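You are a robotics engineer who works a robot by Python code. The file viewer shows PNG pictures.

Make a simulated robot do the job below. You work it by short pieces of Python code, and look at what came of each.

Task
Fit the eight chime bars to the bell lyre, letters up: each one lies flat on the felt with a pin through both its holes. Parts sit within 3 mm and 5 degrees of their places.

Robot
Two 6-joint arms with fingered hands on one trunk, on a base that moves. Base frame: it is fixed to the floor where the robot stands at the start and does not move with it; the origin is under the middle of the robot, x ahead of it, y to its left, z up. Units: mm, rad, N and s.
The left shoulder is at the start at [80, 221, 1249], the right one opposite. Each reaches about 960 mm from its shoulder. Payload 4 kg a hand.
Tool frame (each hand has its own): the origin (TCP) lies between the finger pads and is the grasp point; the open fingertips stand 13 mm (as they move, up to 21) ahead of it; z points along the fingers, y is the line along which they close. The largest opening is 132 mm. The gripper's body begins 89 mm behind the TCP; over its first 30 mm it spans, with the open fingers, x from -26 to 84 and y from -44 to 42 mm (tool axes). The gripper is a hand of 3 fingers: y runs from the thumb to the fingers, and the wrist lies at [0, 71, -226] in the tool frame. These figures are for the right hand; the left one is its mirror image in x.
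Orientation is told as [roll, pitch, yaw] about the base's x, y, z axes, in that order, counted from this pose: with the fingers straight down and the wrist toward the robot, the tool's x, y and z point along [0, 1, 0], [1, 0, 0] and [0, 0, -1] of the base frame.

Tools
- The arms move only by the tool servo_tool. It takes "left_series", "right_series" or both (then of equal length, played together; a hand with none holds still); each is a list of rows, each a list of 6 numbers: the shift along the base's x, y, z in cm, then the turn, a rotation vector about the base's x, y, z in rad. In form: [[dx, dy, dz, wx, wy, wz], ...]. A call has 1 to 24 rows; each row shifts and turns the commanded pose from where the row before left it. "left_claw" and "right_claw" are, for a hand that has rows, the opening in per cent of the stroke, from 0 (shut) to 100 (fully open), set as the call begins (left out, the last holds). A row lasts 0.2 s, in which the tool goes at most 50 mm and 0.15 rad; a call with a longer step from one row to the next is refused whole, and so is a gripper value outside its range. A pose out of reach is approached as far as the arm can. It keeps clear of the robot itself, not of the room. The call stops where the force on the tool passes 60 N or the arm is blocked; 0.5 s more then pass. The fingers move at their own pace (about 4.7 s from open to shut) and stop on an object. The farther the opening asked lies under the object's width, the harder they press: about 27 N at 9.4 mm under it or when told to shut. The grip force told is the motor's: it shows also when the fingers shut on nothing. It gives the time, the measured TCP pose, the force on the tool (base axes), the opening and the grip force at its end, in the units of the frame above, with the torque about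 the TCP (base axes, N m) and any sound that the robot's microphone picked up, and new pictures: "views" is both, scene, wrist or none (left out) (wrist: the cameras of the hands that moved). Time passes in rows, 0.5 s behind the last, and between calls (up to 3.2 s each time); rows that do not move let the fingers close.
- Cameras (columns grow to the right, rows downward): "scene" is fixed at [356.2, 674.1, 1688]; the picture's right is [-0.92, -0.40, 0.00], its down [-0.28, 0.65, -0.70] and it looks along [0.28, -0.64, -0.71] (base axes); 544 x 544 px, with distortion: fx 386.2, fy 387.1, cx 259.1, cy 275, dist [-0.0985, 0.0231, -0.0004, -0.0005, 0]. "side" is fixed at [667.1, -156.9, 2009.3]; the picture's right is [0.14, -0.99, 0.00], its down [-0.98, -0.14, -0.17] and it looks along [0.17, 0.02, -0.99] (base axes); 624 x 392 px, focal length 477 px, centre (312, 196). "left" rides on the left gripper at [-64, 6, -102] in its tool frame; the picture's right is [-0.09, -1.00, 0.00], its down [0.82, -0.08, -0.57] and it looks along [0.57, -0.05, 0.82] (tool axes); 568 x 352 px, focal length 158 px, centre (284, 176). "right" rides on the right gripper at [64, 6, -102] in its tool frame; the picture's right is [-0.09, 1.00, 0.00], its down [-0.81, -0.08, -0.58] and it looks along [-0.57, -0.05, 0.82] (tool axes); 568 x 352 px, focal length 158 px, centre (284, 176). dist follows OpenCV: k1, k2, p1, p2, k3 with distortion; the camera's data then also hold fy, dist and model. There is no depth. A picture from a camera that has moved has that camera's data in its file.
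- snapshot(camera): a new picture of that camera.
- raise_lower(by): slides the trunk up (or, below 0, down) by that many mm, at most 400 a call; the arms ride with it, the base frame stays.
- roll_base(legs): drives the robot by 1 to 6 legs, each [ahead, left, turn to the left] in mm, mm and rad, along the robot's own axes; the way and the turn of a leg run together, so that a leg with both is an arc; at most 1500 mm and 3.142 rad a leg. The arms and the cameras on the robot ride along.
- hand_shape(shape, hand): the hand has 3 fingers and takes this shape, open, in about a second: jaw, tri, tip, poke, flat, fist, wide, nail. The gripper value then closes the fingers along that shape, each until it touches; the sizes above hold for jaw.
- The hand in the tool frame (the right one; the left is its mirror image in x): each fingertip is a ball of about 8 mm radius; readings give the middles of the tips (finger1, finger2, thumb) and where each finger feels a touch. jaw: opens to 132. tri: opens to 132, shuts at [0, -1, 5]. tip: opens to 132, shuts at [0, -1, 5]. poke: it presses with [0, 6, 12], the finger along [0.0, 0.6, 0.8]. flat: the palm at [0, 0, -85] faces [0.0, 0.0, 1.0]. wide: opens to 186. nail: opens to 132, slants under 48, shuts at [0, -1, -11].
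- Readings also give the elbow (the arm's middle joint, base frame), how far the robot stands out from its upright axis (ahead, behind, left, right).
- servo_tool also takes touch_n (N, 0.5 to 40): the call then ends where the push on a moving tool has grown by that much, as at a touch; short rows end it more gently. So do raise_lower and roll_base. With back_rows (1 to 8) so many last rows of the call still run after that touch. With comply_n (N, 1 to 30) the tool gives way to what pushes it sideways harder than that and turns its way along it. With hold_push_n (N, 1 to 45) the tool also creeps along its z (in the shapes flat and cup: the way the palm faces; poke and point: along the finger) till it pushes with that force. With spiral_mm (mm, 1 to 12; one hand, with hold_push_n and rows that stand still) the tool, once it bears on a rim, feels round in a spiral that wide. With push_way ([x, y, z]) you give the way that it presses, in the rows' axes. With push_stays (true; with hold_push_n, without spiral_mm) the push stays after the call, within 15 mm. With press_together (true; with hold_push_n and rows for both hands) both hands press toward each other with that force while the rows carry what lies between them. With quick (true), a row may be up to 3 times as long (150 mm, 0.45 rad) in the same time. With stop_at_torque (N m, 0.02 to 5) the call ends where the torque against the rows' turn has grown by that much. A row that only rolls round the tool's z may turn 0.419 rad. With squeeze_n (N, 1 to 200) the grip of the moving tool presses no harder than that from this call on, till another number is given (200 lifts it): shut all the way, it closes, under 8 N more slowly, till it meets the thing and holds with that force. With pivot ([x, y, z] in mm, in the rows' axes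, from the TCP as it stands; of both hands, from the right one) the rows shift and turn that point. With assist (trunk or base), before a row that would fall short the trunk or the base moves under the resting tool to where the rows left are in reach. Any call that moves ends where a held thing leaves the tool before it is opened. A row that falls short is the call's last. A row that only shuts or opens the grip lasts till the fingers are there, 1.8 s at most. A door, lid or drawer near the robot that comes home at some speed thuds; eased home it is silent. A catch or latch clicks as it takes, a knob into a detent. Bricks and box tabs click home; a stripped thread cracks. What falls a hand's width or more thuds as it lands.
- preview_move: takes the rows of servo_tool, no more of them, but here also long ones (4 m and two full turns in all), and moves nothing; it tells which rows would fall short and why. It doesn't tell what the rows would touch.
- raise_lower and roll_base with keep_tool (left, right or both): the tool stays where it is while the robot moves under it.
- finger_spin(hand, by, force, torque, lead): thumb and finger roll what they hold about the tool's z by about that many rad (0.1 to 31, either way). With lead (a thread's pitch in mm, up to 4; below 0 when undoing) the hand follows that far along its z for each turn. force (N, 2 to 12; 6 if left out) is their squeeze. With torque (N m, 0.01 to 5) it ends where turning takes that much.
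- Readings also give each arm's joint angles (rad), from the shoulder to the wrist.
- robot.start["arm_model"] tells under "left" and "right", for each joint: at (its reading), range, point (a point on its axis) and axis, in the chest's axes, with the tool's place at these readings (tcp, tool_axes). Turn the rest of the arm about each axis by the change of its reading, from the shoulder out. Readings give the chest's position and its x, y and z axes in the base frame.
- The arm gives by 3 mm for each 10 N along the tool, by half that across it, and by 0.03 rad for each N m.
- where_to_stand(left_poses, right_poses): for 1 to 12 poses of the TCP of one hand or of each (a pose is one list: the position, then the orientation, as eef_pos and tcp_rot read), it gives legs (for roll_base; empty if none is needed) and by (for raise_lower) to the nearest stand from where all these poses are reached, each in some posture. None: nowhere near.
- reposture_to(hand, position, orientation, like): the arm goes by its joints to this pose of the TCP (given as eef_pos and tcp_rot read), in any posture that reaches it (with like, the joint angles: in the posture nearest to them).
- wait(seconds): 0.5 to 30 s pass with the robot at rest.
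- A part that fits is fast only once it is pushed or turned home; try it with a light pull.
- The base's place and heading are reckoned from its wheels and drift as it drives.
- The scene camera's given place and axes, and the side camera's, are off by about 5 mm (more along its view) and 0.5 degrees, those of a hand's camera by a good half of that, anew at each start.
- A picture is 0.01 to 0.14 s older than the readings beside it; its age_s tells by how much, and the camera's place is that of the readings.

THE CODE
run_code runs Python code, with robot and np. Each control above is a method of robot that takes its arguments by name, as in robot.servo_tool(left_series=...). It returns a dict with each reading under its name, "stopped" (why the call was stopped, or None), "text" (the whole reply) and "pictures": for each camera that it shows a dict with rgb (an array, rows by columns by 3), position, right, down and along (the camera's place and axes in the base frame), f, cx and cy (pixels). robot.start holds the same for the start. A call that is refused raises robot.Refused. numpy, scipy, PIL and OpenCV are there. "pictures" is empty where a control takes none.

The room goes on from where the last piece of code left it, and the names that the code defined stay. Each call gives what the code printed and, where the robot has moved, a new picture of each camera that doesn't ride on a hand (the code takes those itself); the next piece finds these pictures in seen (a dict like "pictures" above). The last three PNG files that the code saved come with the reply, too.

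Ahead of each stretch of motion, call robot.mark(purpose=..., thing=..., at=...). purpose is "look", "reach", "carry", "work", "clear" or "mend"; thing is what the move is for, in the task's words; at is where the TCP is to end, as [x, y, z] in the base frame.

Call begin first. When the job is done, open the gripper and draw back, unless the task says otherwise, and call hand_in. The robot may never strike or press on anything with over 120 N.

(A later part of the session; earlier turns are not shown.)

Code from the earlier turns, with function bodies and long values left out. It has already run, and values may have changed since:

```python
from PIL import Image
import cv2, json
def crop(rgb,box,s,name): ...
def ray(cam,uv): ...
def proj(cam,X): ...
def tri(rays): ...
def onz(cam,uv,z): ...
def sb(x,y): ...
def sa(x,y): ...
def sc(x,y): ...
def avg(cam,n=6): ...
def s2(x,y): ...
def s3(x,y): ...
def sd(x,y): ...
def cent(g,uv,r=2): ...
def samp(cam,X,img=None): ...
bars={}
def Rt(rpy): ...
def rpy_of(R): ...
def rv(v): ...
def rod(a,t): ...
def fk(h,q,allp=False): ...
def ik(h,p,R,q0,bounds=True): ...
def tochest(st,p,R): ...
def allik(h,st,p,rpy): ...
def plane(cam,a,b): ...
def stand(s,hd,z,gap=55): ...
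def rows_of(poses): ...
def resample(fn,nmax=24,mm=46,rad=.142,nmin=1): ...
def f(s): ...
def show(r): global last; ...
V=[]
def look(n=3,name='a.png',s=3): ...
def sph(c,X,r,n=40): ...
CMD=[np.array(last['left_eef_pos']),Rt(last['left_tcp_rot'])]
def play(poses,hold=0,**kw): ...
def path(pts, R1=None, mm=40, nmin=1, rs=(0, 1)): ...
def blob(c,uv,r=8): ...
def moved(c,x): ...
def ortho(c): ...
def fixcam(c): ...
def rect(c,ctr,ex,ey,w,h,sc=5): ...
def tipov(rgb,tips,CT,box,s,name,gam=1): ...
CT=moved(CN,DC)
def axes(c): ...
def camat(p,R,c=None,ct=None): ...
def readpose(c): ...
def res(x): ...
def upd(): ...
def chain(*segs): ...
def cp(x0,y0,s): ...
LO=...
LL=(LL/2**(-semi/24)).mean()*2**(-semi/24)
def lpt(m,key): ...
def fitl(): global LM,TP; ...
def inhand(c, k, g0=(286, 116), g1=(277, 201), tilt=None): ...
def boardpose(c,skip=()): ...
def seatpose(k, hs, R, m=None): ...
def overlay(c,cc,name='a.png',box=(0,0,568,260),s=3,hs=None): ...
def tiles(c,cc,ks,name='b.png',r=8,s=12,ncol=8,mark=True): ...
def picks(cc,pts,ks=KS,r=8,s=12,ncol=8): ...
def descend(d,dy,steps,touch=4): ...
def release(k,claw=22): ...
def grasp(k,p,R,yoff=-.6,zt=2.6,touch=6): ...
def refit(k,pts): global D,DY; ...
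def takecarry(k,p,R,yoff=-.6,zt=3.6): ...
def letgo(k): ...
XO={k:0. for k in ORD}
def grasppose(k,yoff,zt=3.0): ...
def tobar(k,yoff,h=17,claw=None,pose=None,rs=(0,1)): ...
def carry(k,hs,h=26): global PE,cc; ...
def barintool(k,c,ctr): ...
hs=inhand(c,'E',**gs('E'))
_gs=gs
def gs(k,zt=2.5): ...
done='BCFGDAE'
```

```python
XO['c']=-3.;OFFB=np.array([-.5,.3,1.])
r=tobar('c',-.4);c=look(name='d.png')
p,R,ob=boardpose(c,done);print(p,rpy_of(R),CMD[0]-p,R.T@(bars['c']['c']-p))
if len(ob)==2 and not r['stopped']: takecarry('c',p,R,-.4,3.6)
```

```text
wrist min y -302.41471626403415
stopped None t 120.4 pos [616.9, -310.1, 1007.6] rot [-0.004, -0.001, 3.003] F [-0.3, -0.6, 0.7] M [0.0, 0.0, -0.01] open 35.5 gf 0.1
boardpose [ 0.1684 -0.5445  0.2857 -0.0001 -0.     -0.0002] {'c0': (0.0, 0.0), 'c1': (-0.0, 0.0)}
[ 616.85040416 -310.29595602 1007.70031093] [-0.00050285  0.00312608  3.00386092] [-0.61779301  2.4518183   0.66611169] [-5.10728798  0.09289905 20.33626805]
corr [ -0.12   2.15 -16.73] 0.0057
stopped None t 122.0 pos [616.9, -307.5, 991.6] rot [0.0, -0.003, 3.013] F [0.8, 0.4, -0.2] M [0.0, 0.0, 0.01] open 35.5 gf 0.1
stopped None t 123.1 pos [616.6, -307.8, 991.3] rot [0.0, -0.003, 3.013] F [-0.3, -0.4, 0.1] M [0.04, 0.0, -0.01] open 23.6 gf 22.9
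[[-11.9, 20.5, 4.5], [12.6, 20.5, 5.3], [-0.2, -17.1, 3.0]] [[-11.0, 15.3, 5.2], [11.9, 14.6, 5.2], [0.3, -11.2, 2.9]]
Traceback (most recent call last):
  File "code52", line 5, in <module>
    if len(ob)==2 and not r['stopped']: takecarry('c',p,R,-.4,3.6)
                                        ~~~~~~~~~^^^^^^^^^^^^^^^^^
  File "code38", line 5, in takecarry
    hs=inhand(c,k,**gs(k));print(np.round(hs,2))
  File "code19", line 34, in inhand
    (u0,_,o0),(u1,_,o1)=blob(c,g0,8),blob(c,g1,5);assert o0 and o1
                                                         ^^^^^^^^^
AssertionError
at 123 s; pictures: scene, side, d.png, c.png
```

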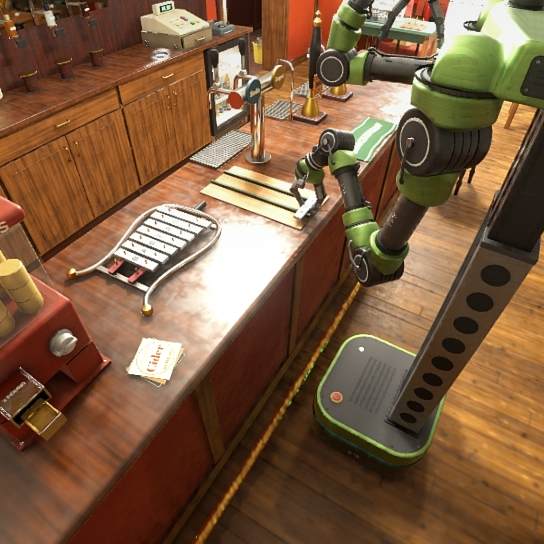

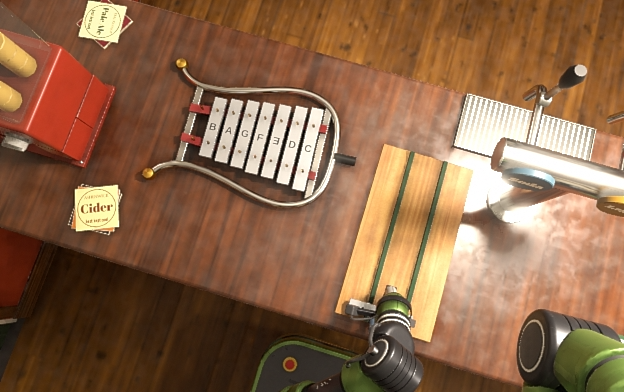

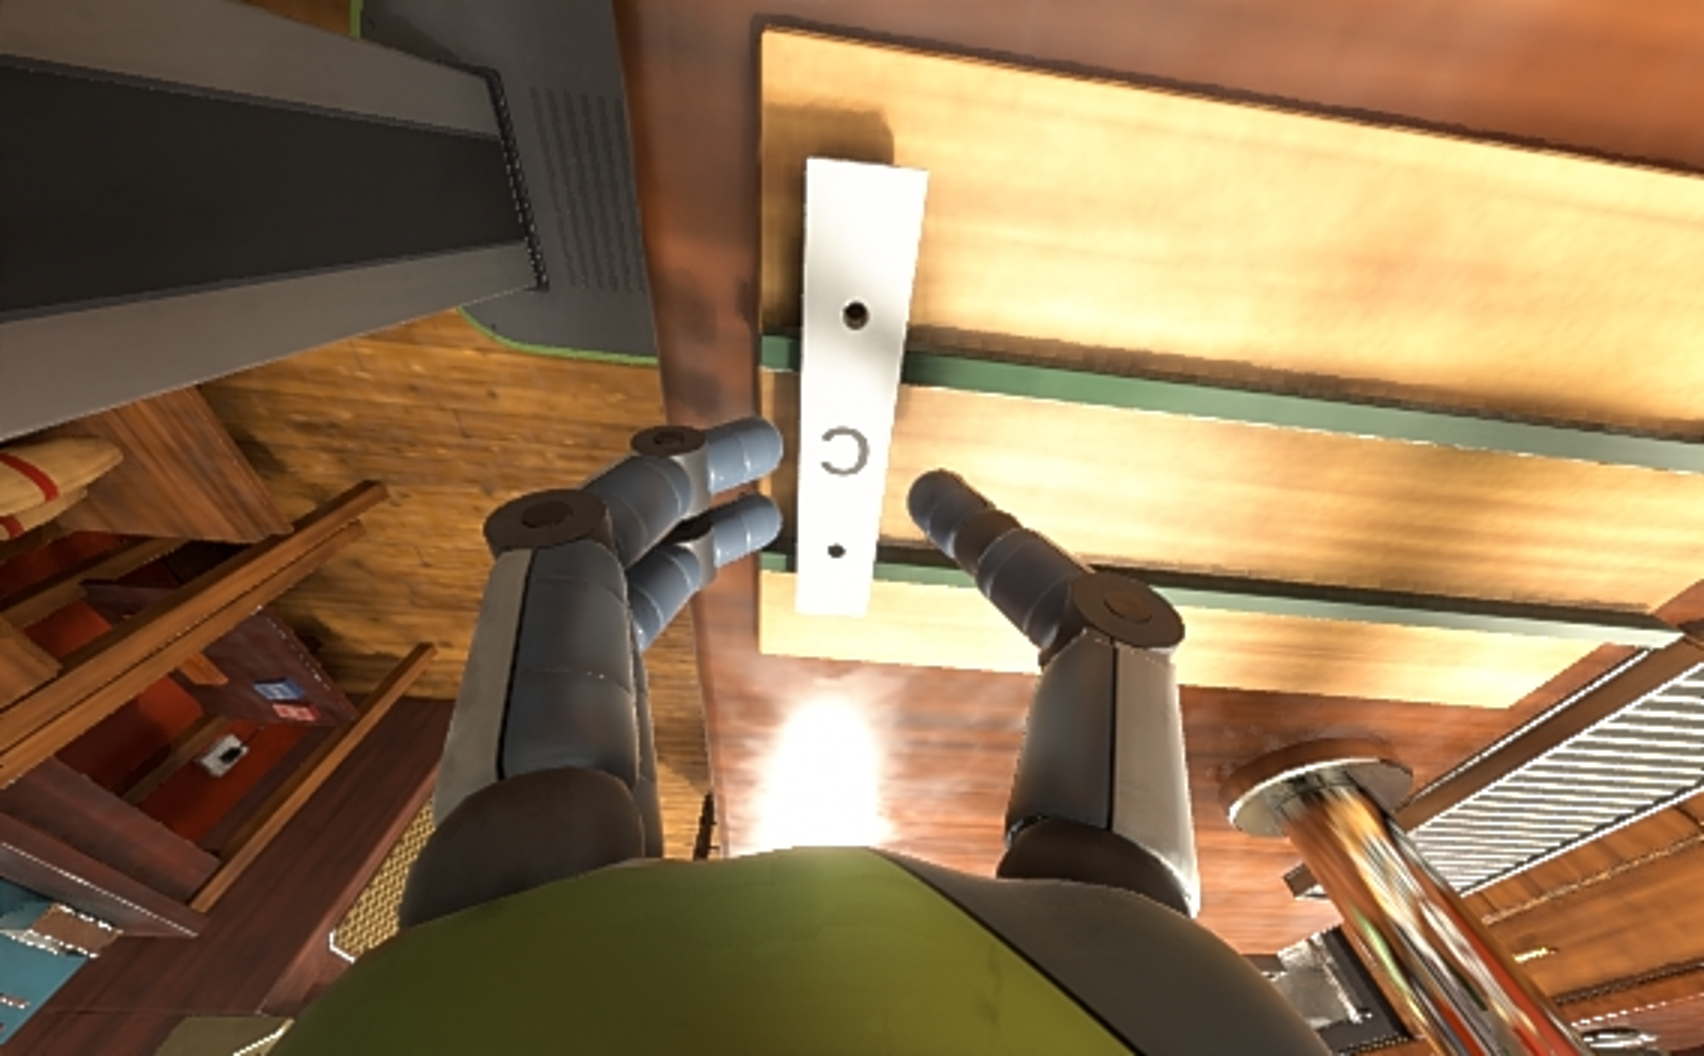

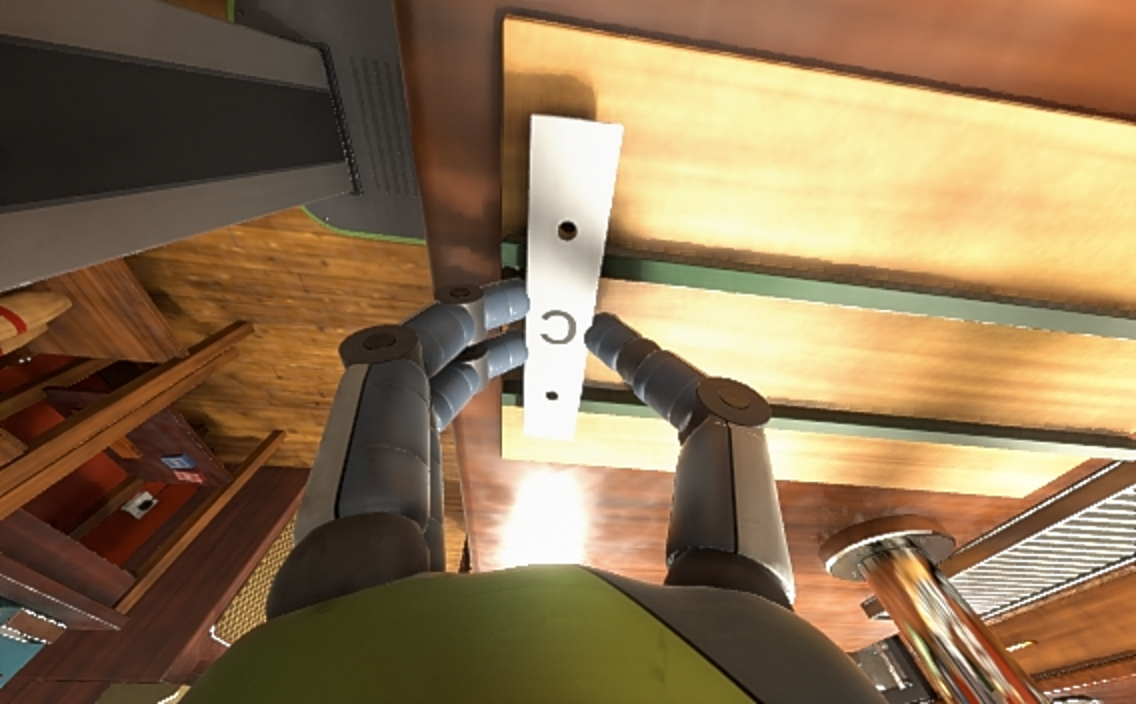

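```python
_blob=blob
def blob(c,uv,r=8):
    u,a,ok=_blob(c,uv,r)
    return _blob(c,u,r)
def gs(k,zt=2.5): return dict(g0=proj(CT,[-39.5,1.2,2.8]),g1=proj(CT,[34.3,1.2,2.8]))
hs=inhand(V[-1],'c',**gs('c'));print(np.round(hs,2))
OFFL=np.array([-.3,1.8,1.1])
if hs[0][2]<4.2: r=carry('c',hs,25.5)
```

```text
[[-39.03   1.16   2.55]
 [ 34.84   1.71   2.55]]
wrist min y -296.7518280178139
stopped None t 127.9 pos [970.1, 147.6, 1018.4] rot [-0.002, -0.004, -1.659] F [-0.2, -0.1, -0.5] M [-0.03, 0.03, 0.02] open 23.2 gf 21.9
[0.304, 0.909, 0.0, 0.911, -0.672, -1.613, -1.911] [[-12.1, 14.9, 4.8], [11.8, 14.1, 4.9], [-0.1, -12.0, 3.5]]
[[-39.59   0.86   1.56]
 [ 34.27   1.39   1.56]]
at 128 s; pictures: scene, side, a.png, b.png
```

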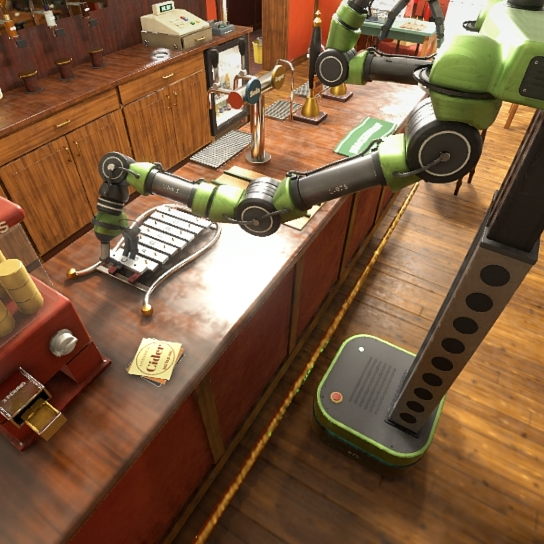

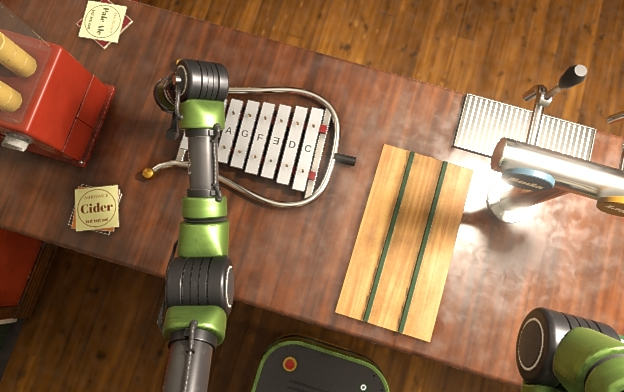

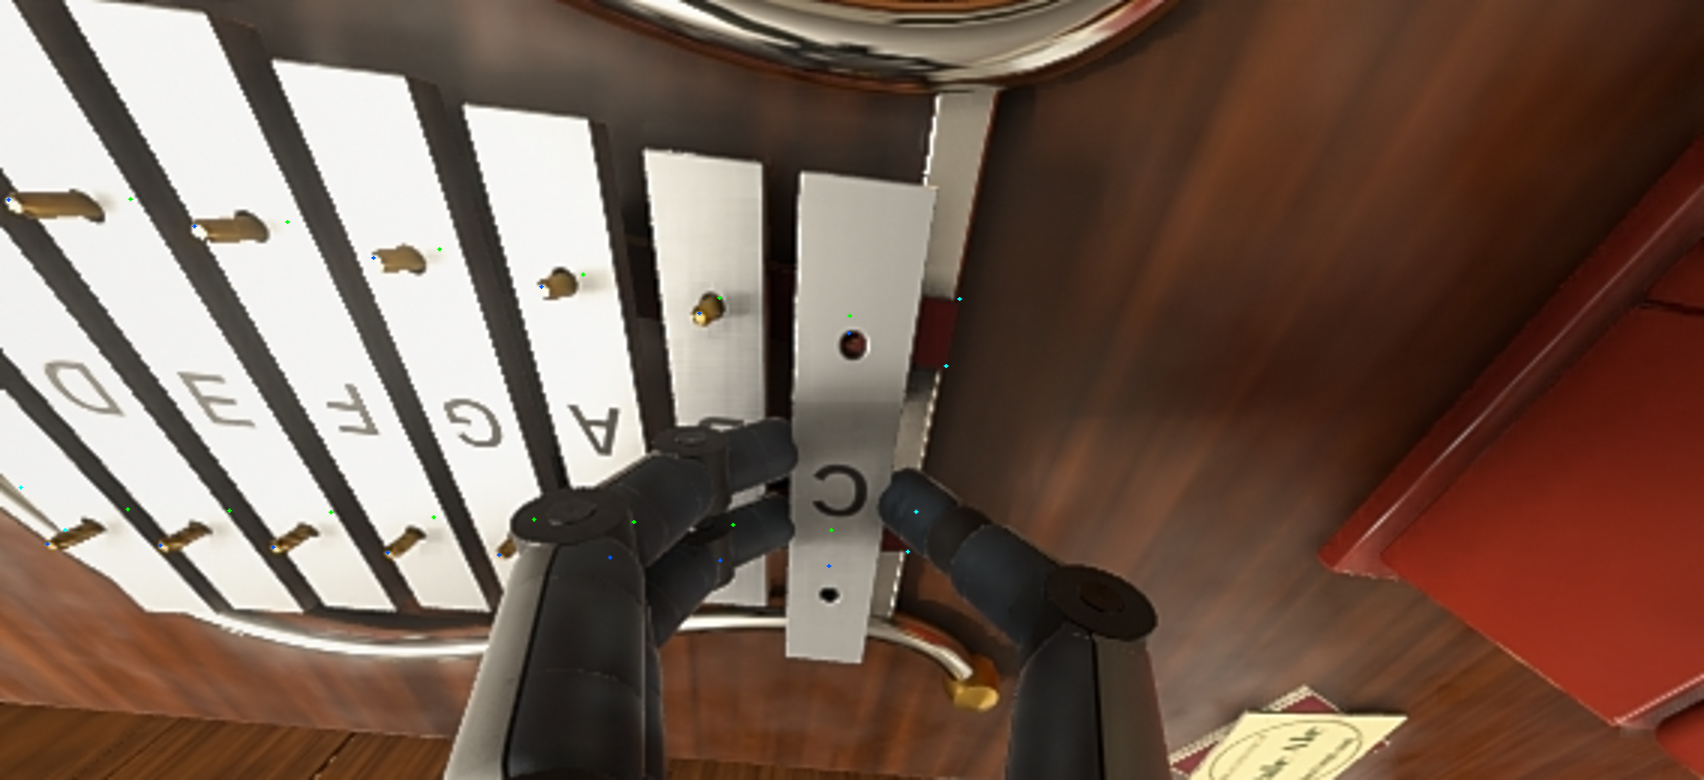

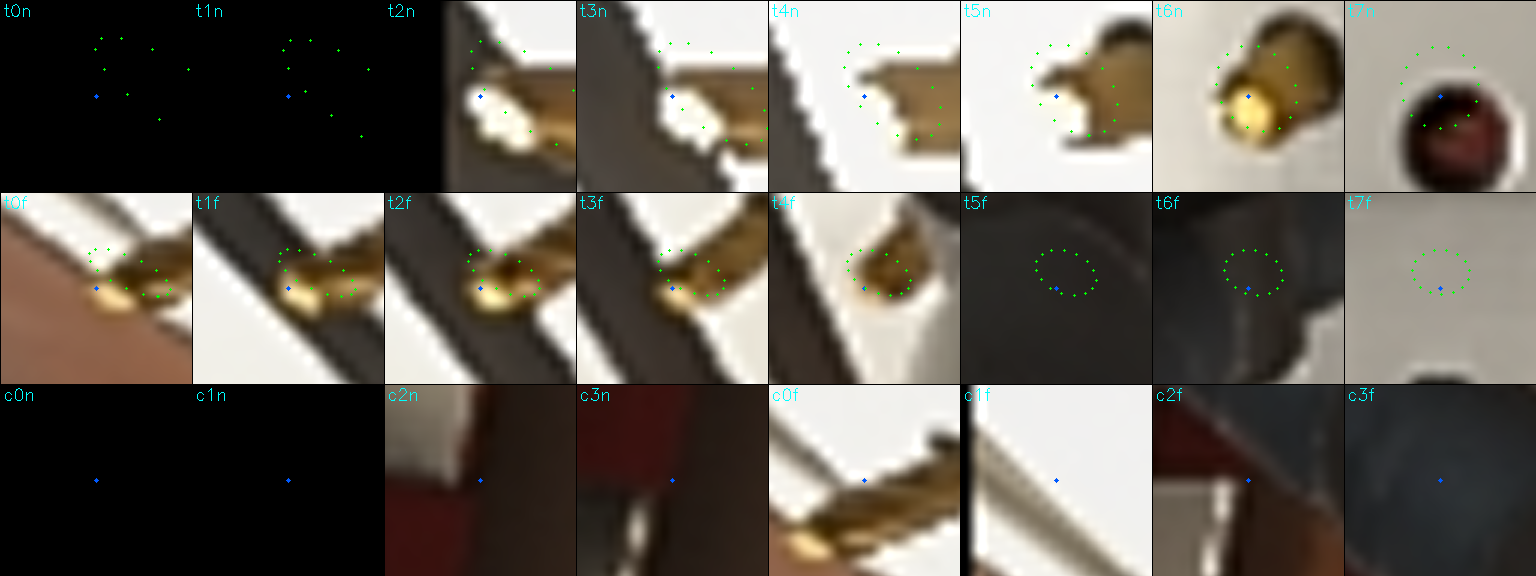

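```python
refit('c',[(502,118),(690,117),(878,116),(1064,115),(1252,114),(111,297),(299,297),(489,296),(677,296),(476,490),(667,492)])
if np.abs(D[:2]).max()<2.6 and abs(DY)<.015:
    r=descend(D+[.1,-.1,12.3],DY,[.7,1.3,2,2,2,2,2,2],3.5);c=look();print(r['left_touch'])
```

```text
4 [ 0.2601  0.1344 -0.4866  0.0028 -0.0006  0.    ]
5 [-0.0119 -0.1044 -0.6205  0.004  -0.0012 -0.    ]
10 [-0.4253  0.699  -0.0594  0.0028 -0.0075  0.0002]
14 [-0.1927 -0.2936 -0.0642  0.0034 -0.0001 -0.0003]
18 [-0.1053 -0.242   0.3842  0.0039 -0.0011 -0.0005]
25 [ 0.6145 -0.3483  0.3827  0.002  -0.005   0.0007]
30 [ 0.2417  0.5856  0.1556  0.0025 -0.0037 -0.0003]
37 [ 0.1765  0.0247  0.0513  0.0036 -0.0051 -0.0006]
42 [-0.5572 -0.2991  0.1696  0.0035 -0.0013 -0.0004]
cost 32.171311082255194 330 [ 956.328   20.531  981.804   -0.092   36.016   20.767 -156.181   64.219 -156.153   46.112  155.724   44.128  155.776   25.898]
{('t', 2, -1): (0.1, 0.1), ('t', 3, -1): (-0.0, 0.0), ('t', 4, -1): (-0.2, -0.1), ('t', 5, -1): (-0.1, -0.1), ('t', 6, -1): (-0.1, -0.1), ('t', 0, 1): (-0.1, -0.0), ('t', 1, 1): (0.0, -0.0), ('t', 2, 1): (0.0, 0.0), ('t', 3, 1): (0.2, 0.0), ('c', 2, -1): (-0.0, 0.3), ('c', 3, -1): (0.1, -0.0)}
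[ 968.93420206  147.76869964 1019.18547328] [-0.00035304 -0.00052085 -1.6596108 ] off [0.8 1.3 0.8] corr [  1.76  -0.83 -26.82] 0.0037519133341671895 -0.025797337961463246
stopped stopped in row 6 (left hand): the force on the tool changed by as much as was asked; the commanded pose now lies on the row's line, as far along as the tool got t 129.6 pos [970.6, 145.9, 1012.4] rot [-0.004, -0.005, -1.657] F [-3.2, -0.3, -1.5] M [0.01, 0.03, 0.02] open 22.6 gf 20.6
[[-10.4, 12.9, 4.0], [12.1, 14.0, 5.5], [-0.1, -12.6, 3.4]]
at 130 s; pictures: scene, side, b.png, a.png
```

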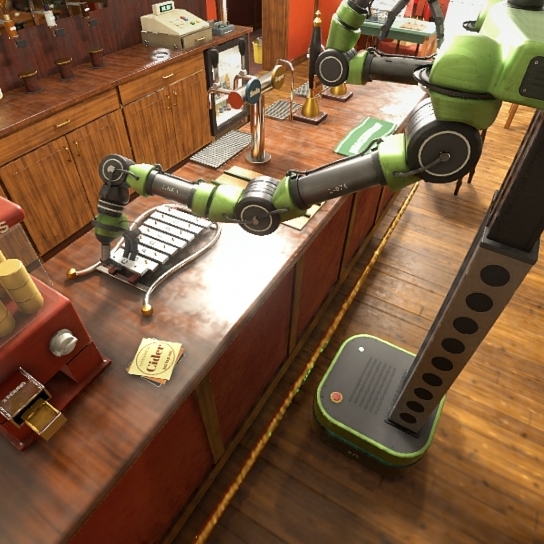

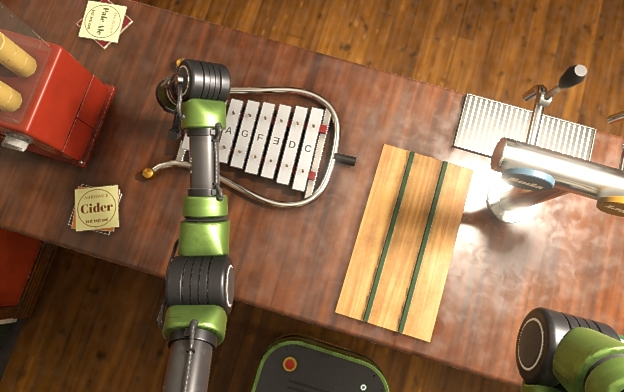

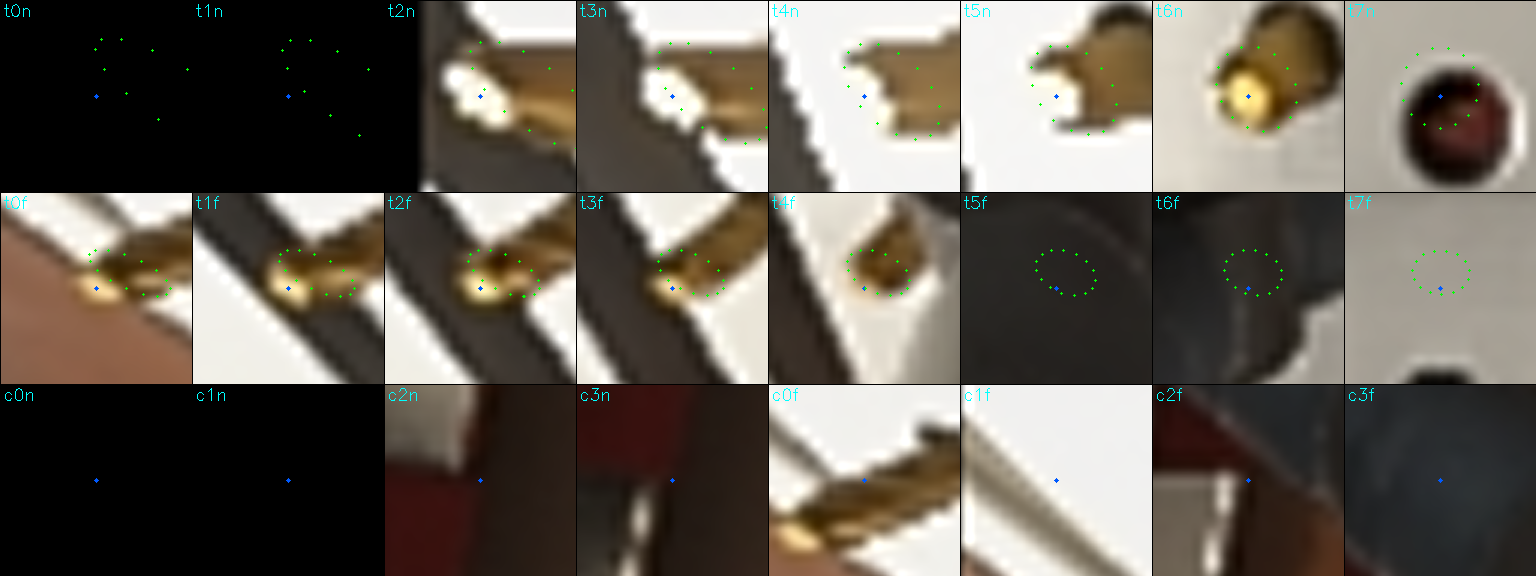

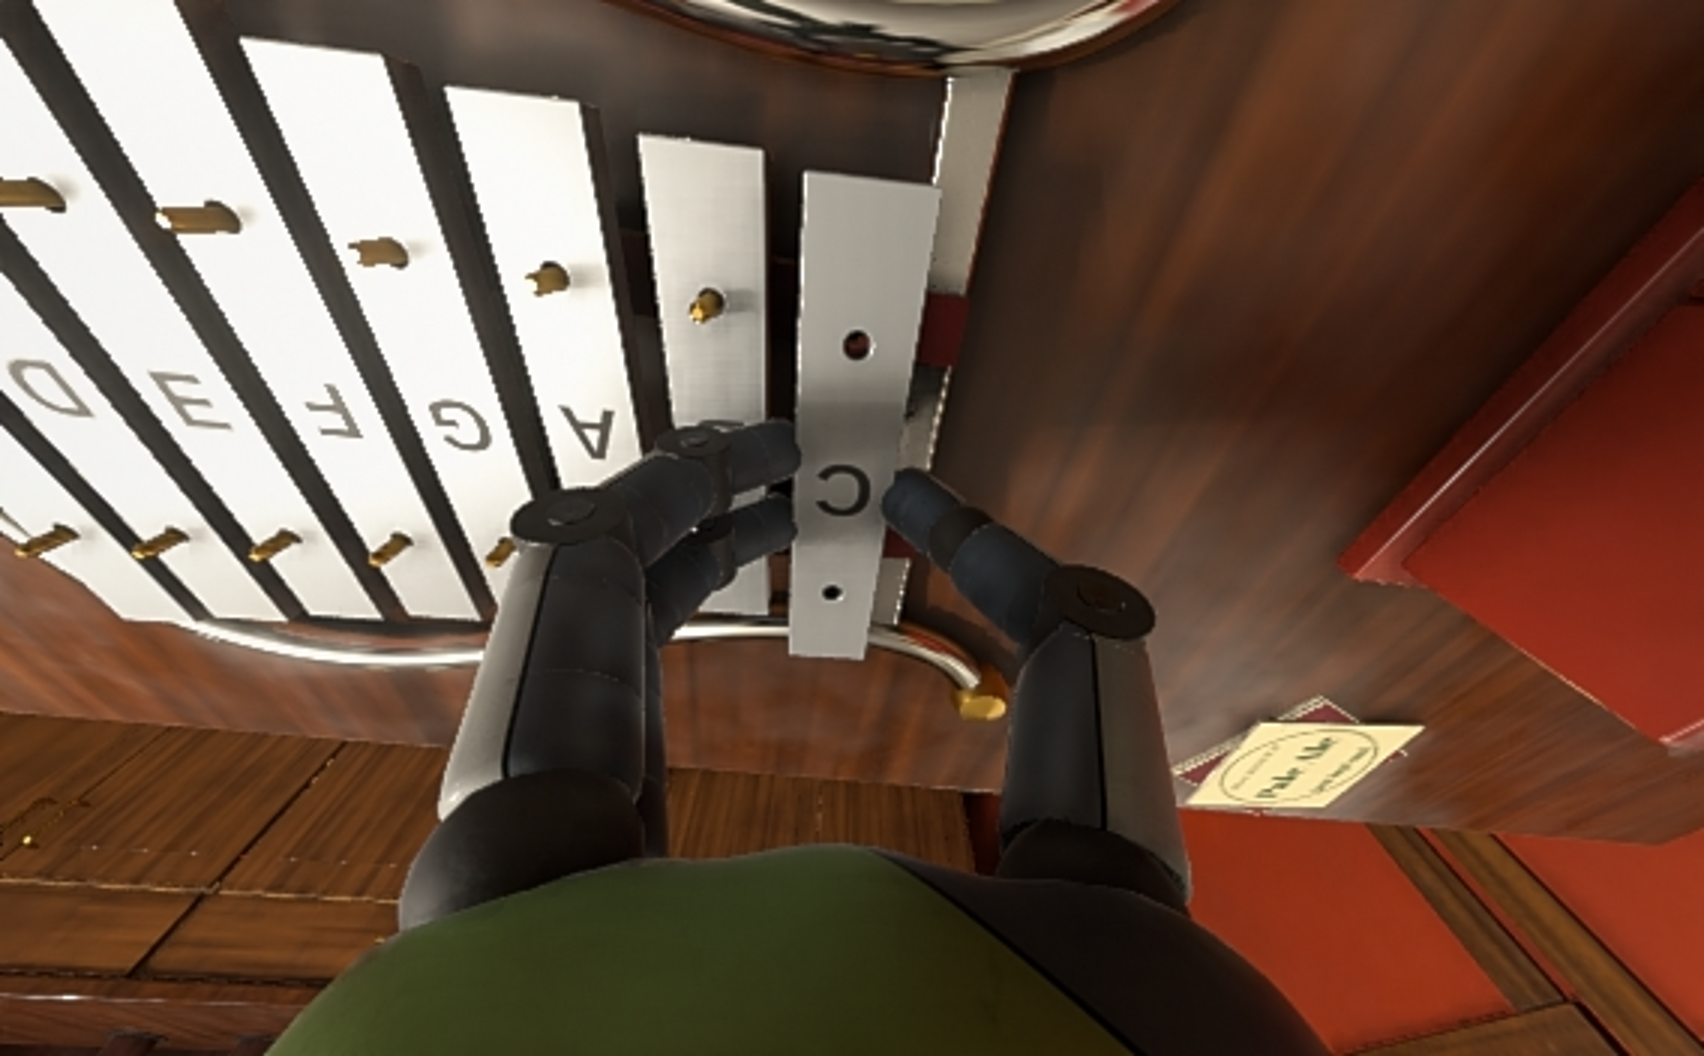

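```python
r=descend(np.array([-.9,0,-7.]),0,[.6,1.6,2.4,2.4],5);c=look();print(r['left_touch'])
```

```text
stopped None t 130.8 pos [972.0, 145.5, 1007.6] rot [-0.002, -0.004, -1.659] F [0.1, 0.2, -1.1] M [-0.02, -0.02, 0.02] open 23.1 gf 20.1
[[-11.0, 12.8, 4.0], [11.6, 13.9, 4.5], [0.3, -12.3, 4.9]]
at 131 s; pictures: scene, side, a.png
```

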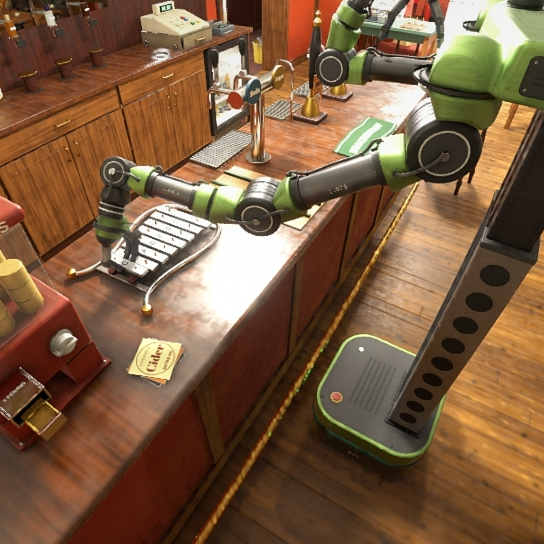

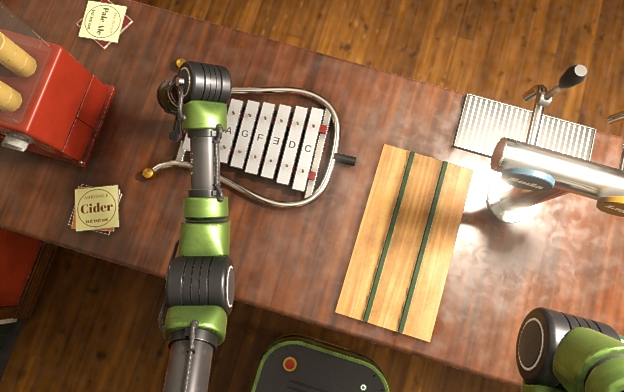

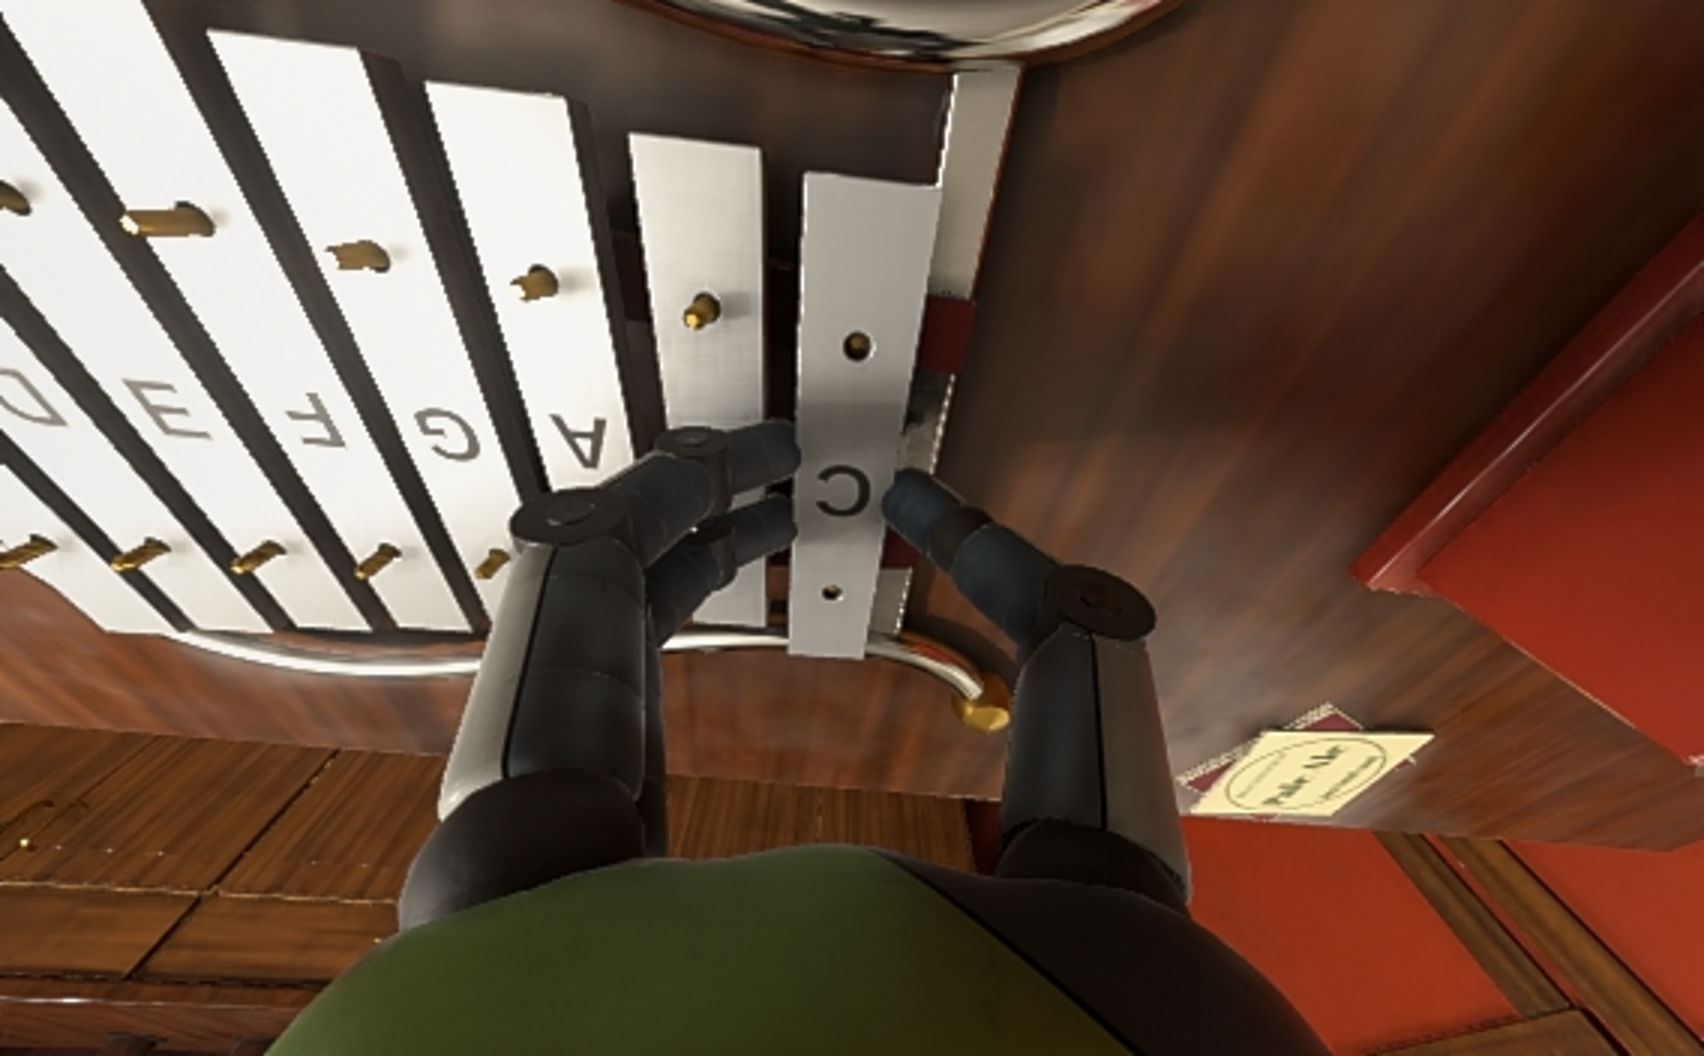

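```python
letgo('c')
```

```text
stopped None t 132.6 pos [970.8, 145.8, 1009.6] rot [-0.002, -0.004, -1.659] F [0.2, 0.6, -0.5] M [0.0, -0.03, 0.01] open 34.5 gf 0.1
None
at 133 s; pictures: scene, side, a.png
```

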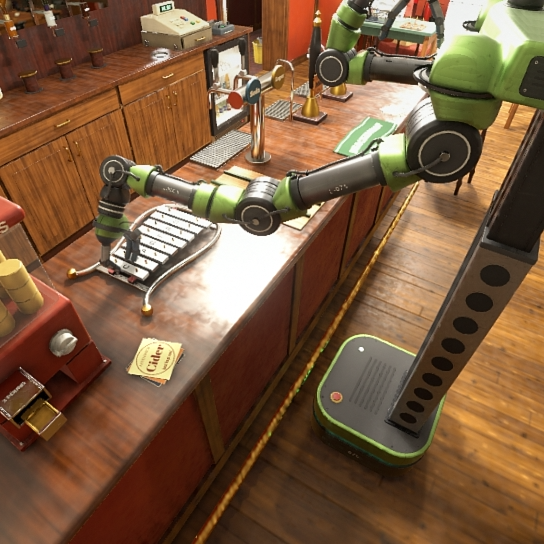

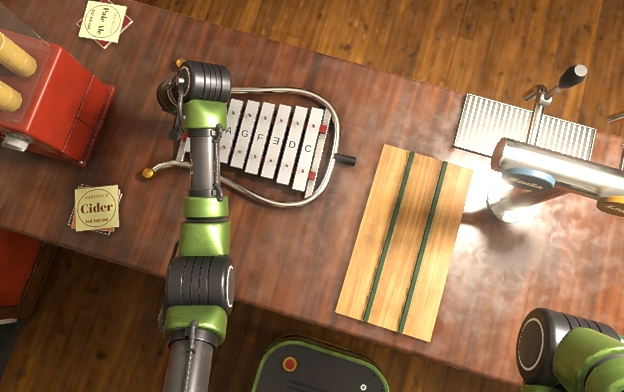

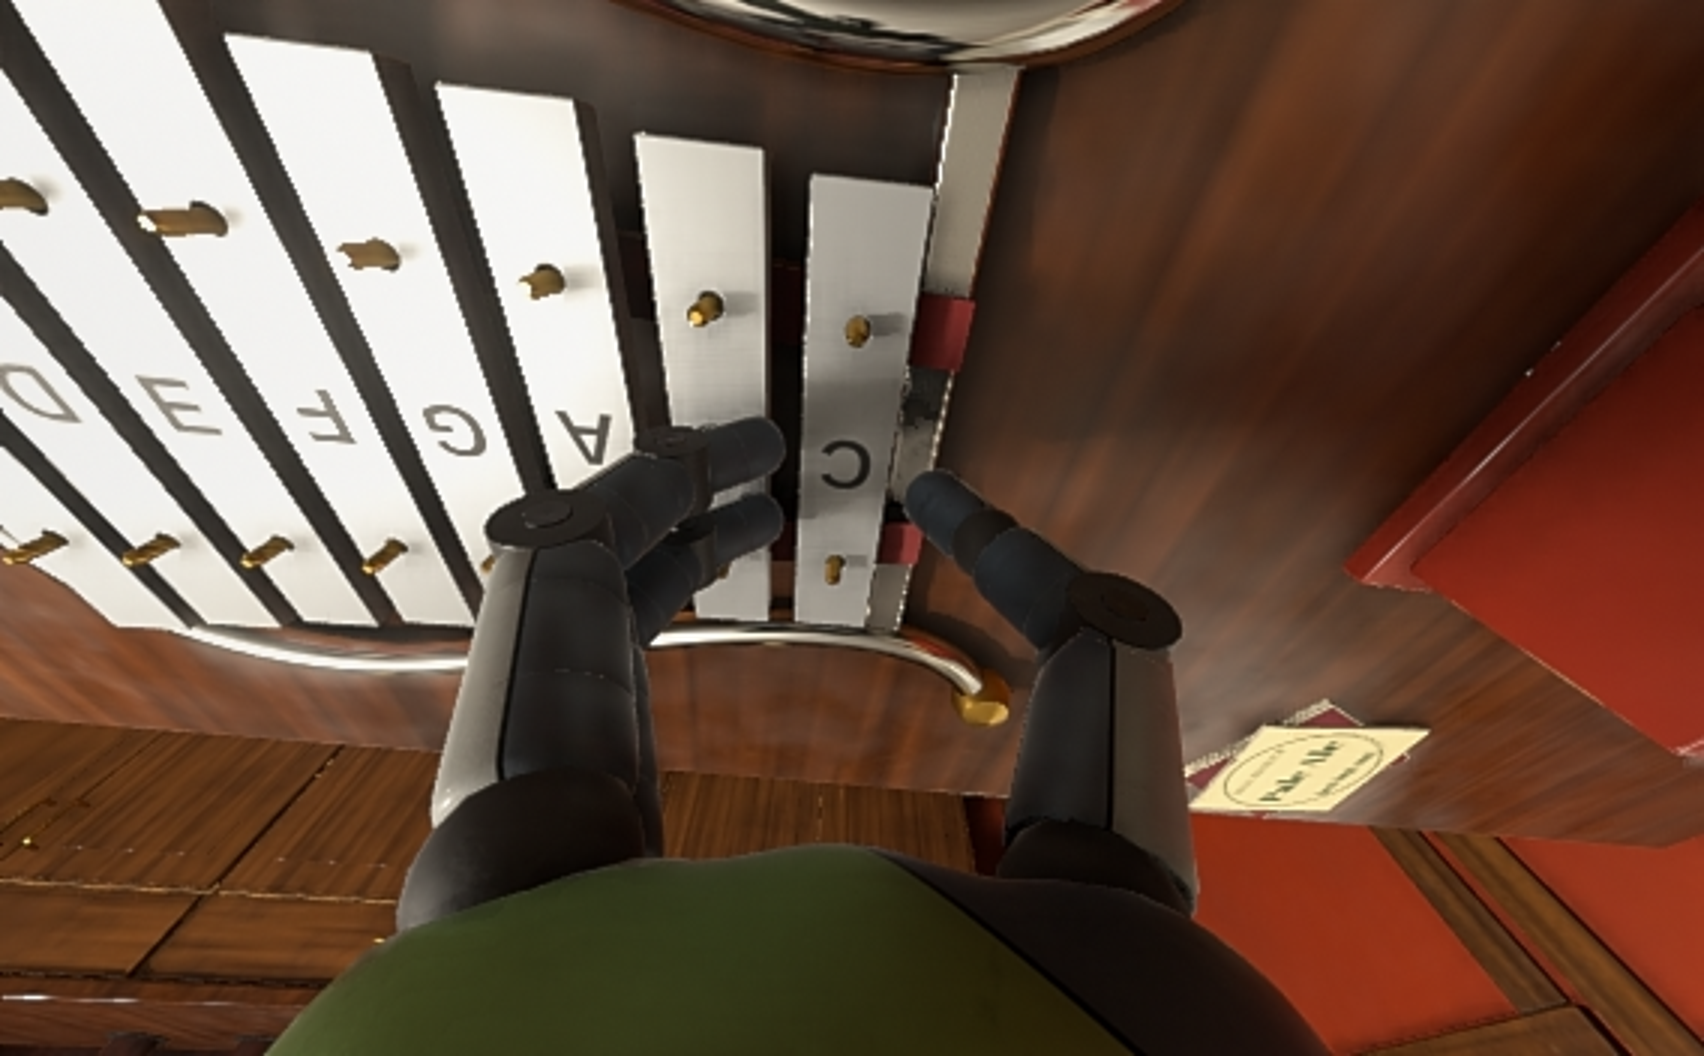

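```python
j=len(V)-1
LO[j]={k:np.array(s3(*v)) for k,v in {('t',3,-1):(146,222),('t',6,-1):(697,316),('t',5,-1):(528,289),('t',4,-1):(343,259),('t',7,-1):(857,338),('t',0,1):(12,560),('t',1,1):(128,563),('t',2,1):(247,566),('t',3,1):(367,572),('t',7,1):(834,581),('c',2,-1):(974,300),('c',3,-1):(961,371),('c',2,1):(917,564)}.items()}
LO[39]={k:np.array(s3(*v)) for k,v in {('t',1,-1):(686,274),('t',2,-1):(855,302),('t',3,-1):(1015,319),('t',1,1):(726,611),('t',2,1):(836,611),('t',3,1):(943,612),('c',0,-1):(404,165),('c',1,-1):(438,260),('c',2,-1):(1621,351),('c',3,-1):(1562,415),('c',3,1):(1424,551),('c',2,1):(1388,590)}.items()}
fitl()
for j,name in ((j,'a.png'),(39,'b.png')):
    cc=camat(*TP[j]);im=np.array(Image.fromarray(V[j]['rgb']).crop((0,0,568,250)).resize((1704,750),Image.BICUBIC))
    ev=np.array([np.cos(LM[3]),np.sin(LM[3]),0]);eu=np.array([-ev[1],ev[0],0])
    for i in range(8):
        m=(lpt(LM,('h',i,1))+lpt(LM,('h',i,-1)))/2;hl=LL[i]/.552/2
        q=[(proj(cc,m+a*hl*ev+b*12.6*eu)+.5)*3-.5 for a,b in((1,1),(1,-1),(-1,-1),(-1,1))]
        cv2.polylines(im,[np.round(np.array(q)*16).astype(np.int32)],True,(0,160,255),1,cv2.LINE_AA,4)
    Image.fromarray(im).save(name)
```

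```text
4 [ 0.1973  0.0404 -0.5228  0.0031 -0.0008  0.0003]
5 [-0.0942 -0.1822 -0.5959  0.0042 -0.0013  0.0004]
10 [-0.4296  0.6948 -0.0704  0.0027 -0.0076  0.0004]
14 [-0.2206 -0.3514 -0.1147  0.0036 -0.0002  0.    ]
18 [-0.1539 -0.3201  0.3532  0.0041 -0.0014 -0.0002]
25 [ 0.6052 -0.3615  0.3624  0.0019 -0.0051  0.0009]
30 [ 0.1826  0.5012  0.148   0.0027 -0.0038  0.    ]
37 [ 0.1567 -0.0108  0.0161  0.0036 -0.0052 -0.0004]
42 [-0.6598 -0.3769  0.2194  0.0037 -0.0014  0.    ]
45 [ 0.3885 -0.0849  0.0344  0.0044 -0.004  -0.0023]
39 [-0.0013  0.6496  0.0745  0.0013 -0.0074  0.0005]
cost 57.28951618144583 392 [ 956.281   20.467  981.767   -0.092   35.995   20.832 -156.092   64.228 -156.136   46.065  155.712   44.13   155.823   25.917]
{('t', 1, -1): (-0.3, 0.4), ('t', 2, -1): (-0.2, -0.2), ('t', 3, -1): (0.4, 0.1), ('t', 1, 1): (0.2, -0.2), ('t', 2, 1): (-0.0, -0.5), ('t', 3, 1): (0.6, -0.2), ('c', 0, -1): (-0.3, 0.2), ('c', 1, -1): (0.2, -0.4), ('c', 2, -1): (-0.2, -0.0), ('c', 3, -1): (-0.9, -0.1), ('c', 3, 1): (0.7, 0.7), ('c', 2, 1): (0.5, 0.2)}
at 133 s; pictures: a.png, b.png
```

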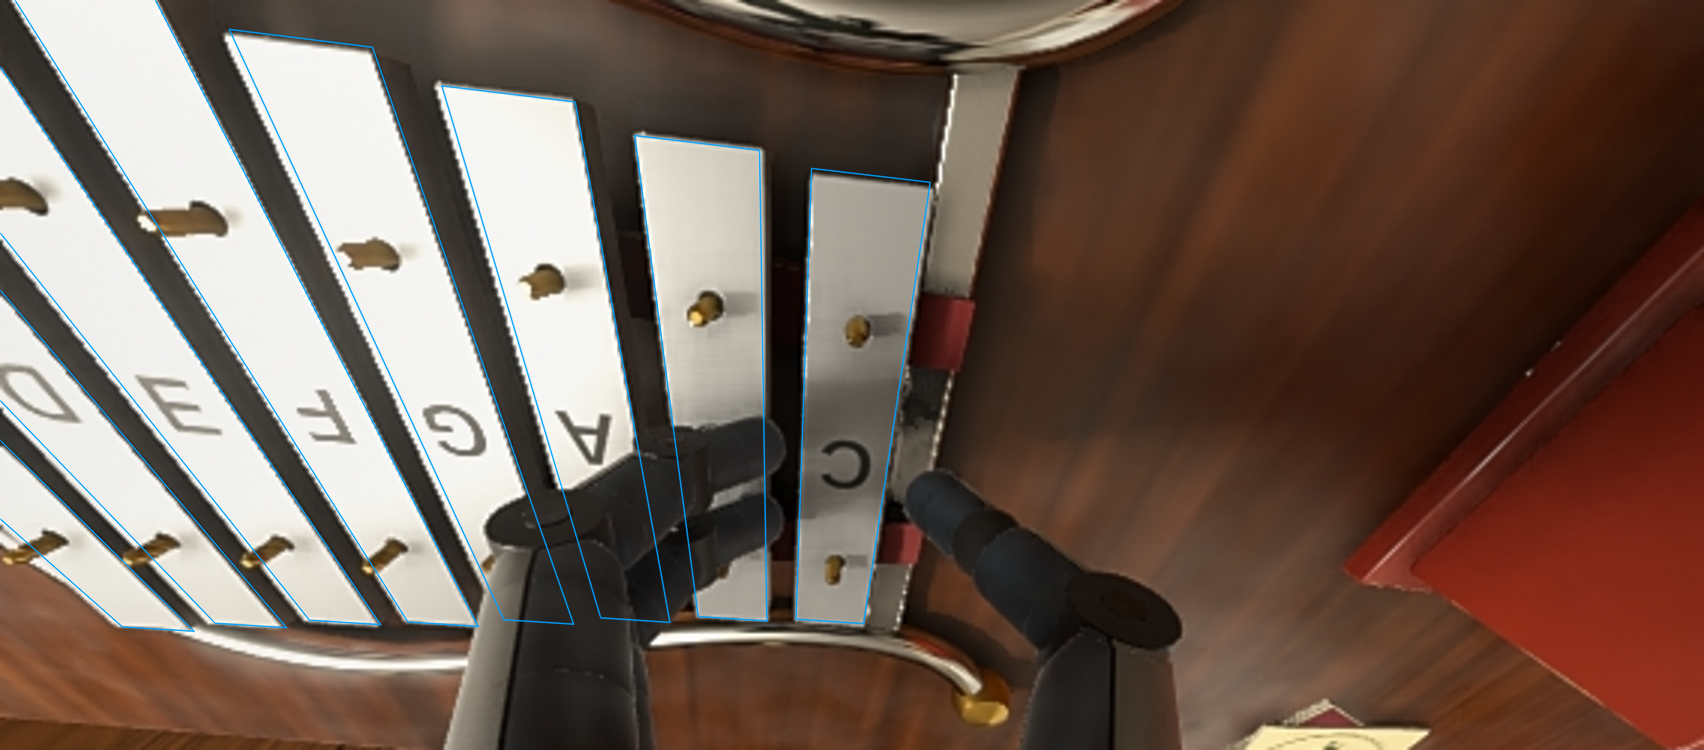

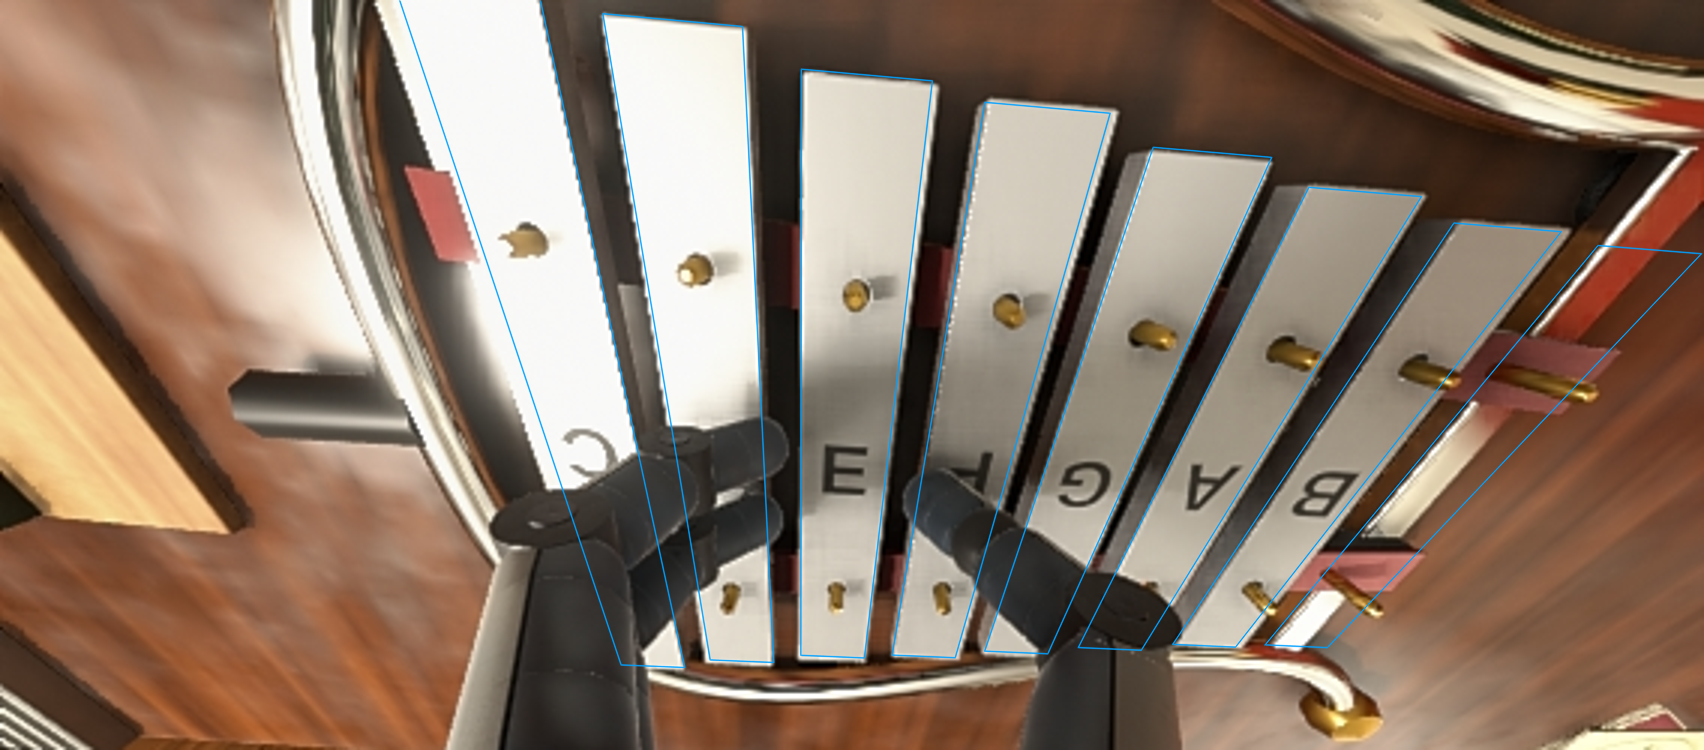

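```python
def outl(c,cc,box,s,ii=range(8)):
    im=np.array(Image.fromarray(c['rgb']).crop(box).resize(((box[2]-box[0])*s,(box[3]-box[1])*s),Image.BICUBIC))
    for i in ii:
        m=(lpt(LM,('h',i,1))+lpt(LM,('h',i,-1)))/2;hl=LL[i]/.552/2
        q=[(proj(cc,m+a*hl*ev+b*12.6*eu)+.5-box[:2])*s-.5 for a,b in((1,1),(1,-1),(-1,-1),(-1,1))]
        cv2.polylines(im,[np.round(np.array(q)*16).astype(np.int32)],True,(0,160,255),1,cv2.LINE_AA,4)
    return im
Image.fromarray(np.hstack([outl(V[j],camat(*TP[j]),(x,0,x+140,230),4,[0]) for j,x in ((25,150),(37,100),(30,0))])).save('a.png')
for t,y in [([800,40,1090],-2.3),([780,40,1090],-2.6),([820,40,1090],-2.2)]:
    print(t,y,ik('left',*tochest((197,-228,-.152,1400),t,Rt([0,0,y])),last['left_joint angles'],False)[0].round(2))
```

```text
[800, 40, 1090] -2.3 [ 0.17  0.45  0.    1.99 -0.52 -1.88 -2.62]
[780, 40, 1090] -2.6 [ 0.21  0.38  0.    2.1  -0.31 -1.83 -2.85]
[820, 40, 1090] -2.2 [ 0.16  0.5   0.    1.9  -0.57 -1.88 -2.53]
at 133 s; pictures: a.png
```

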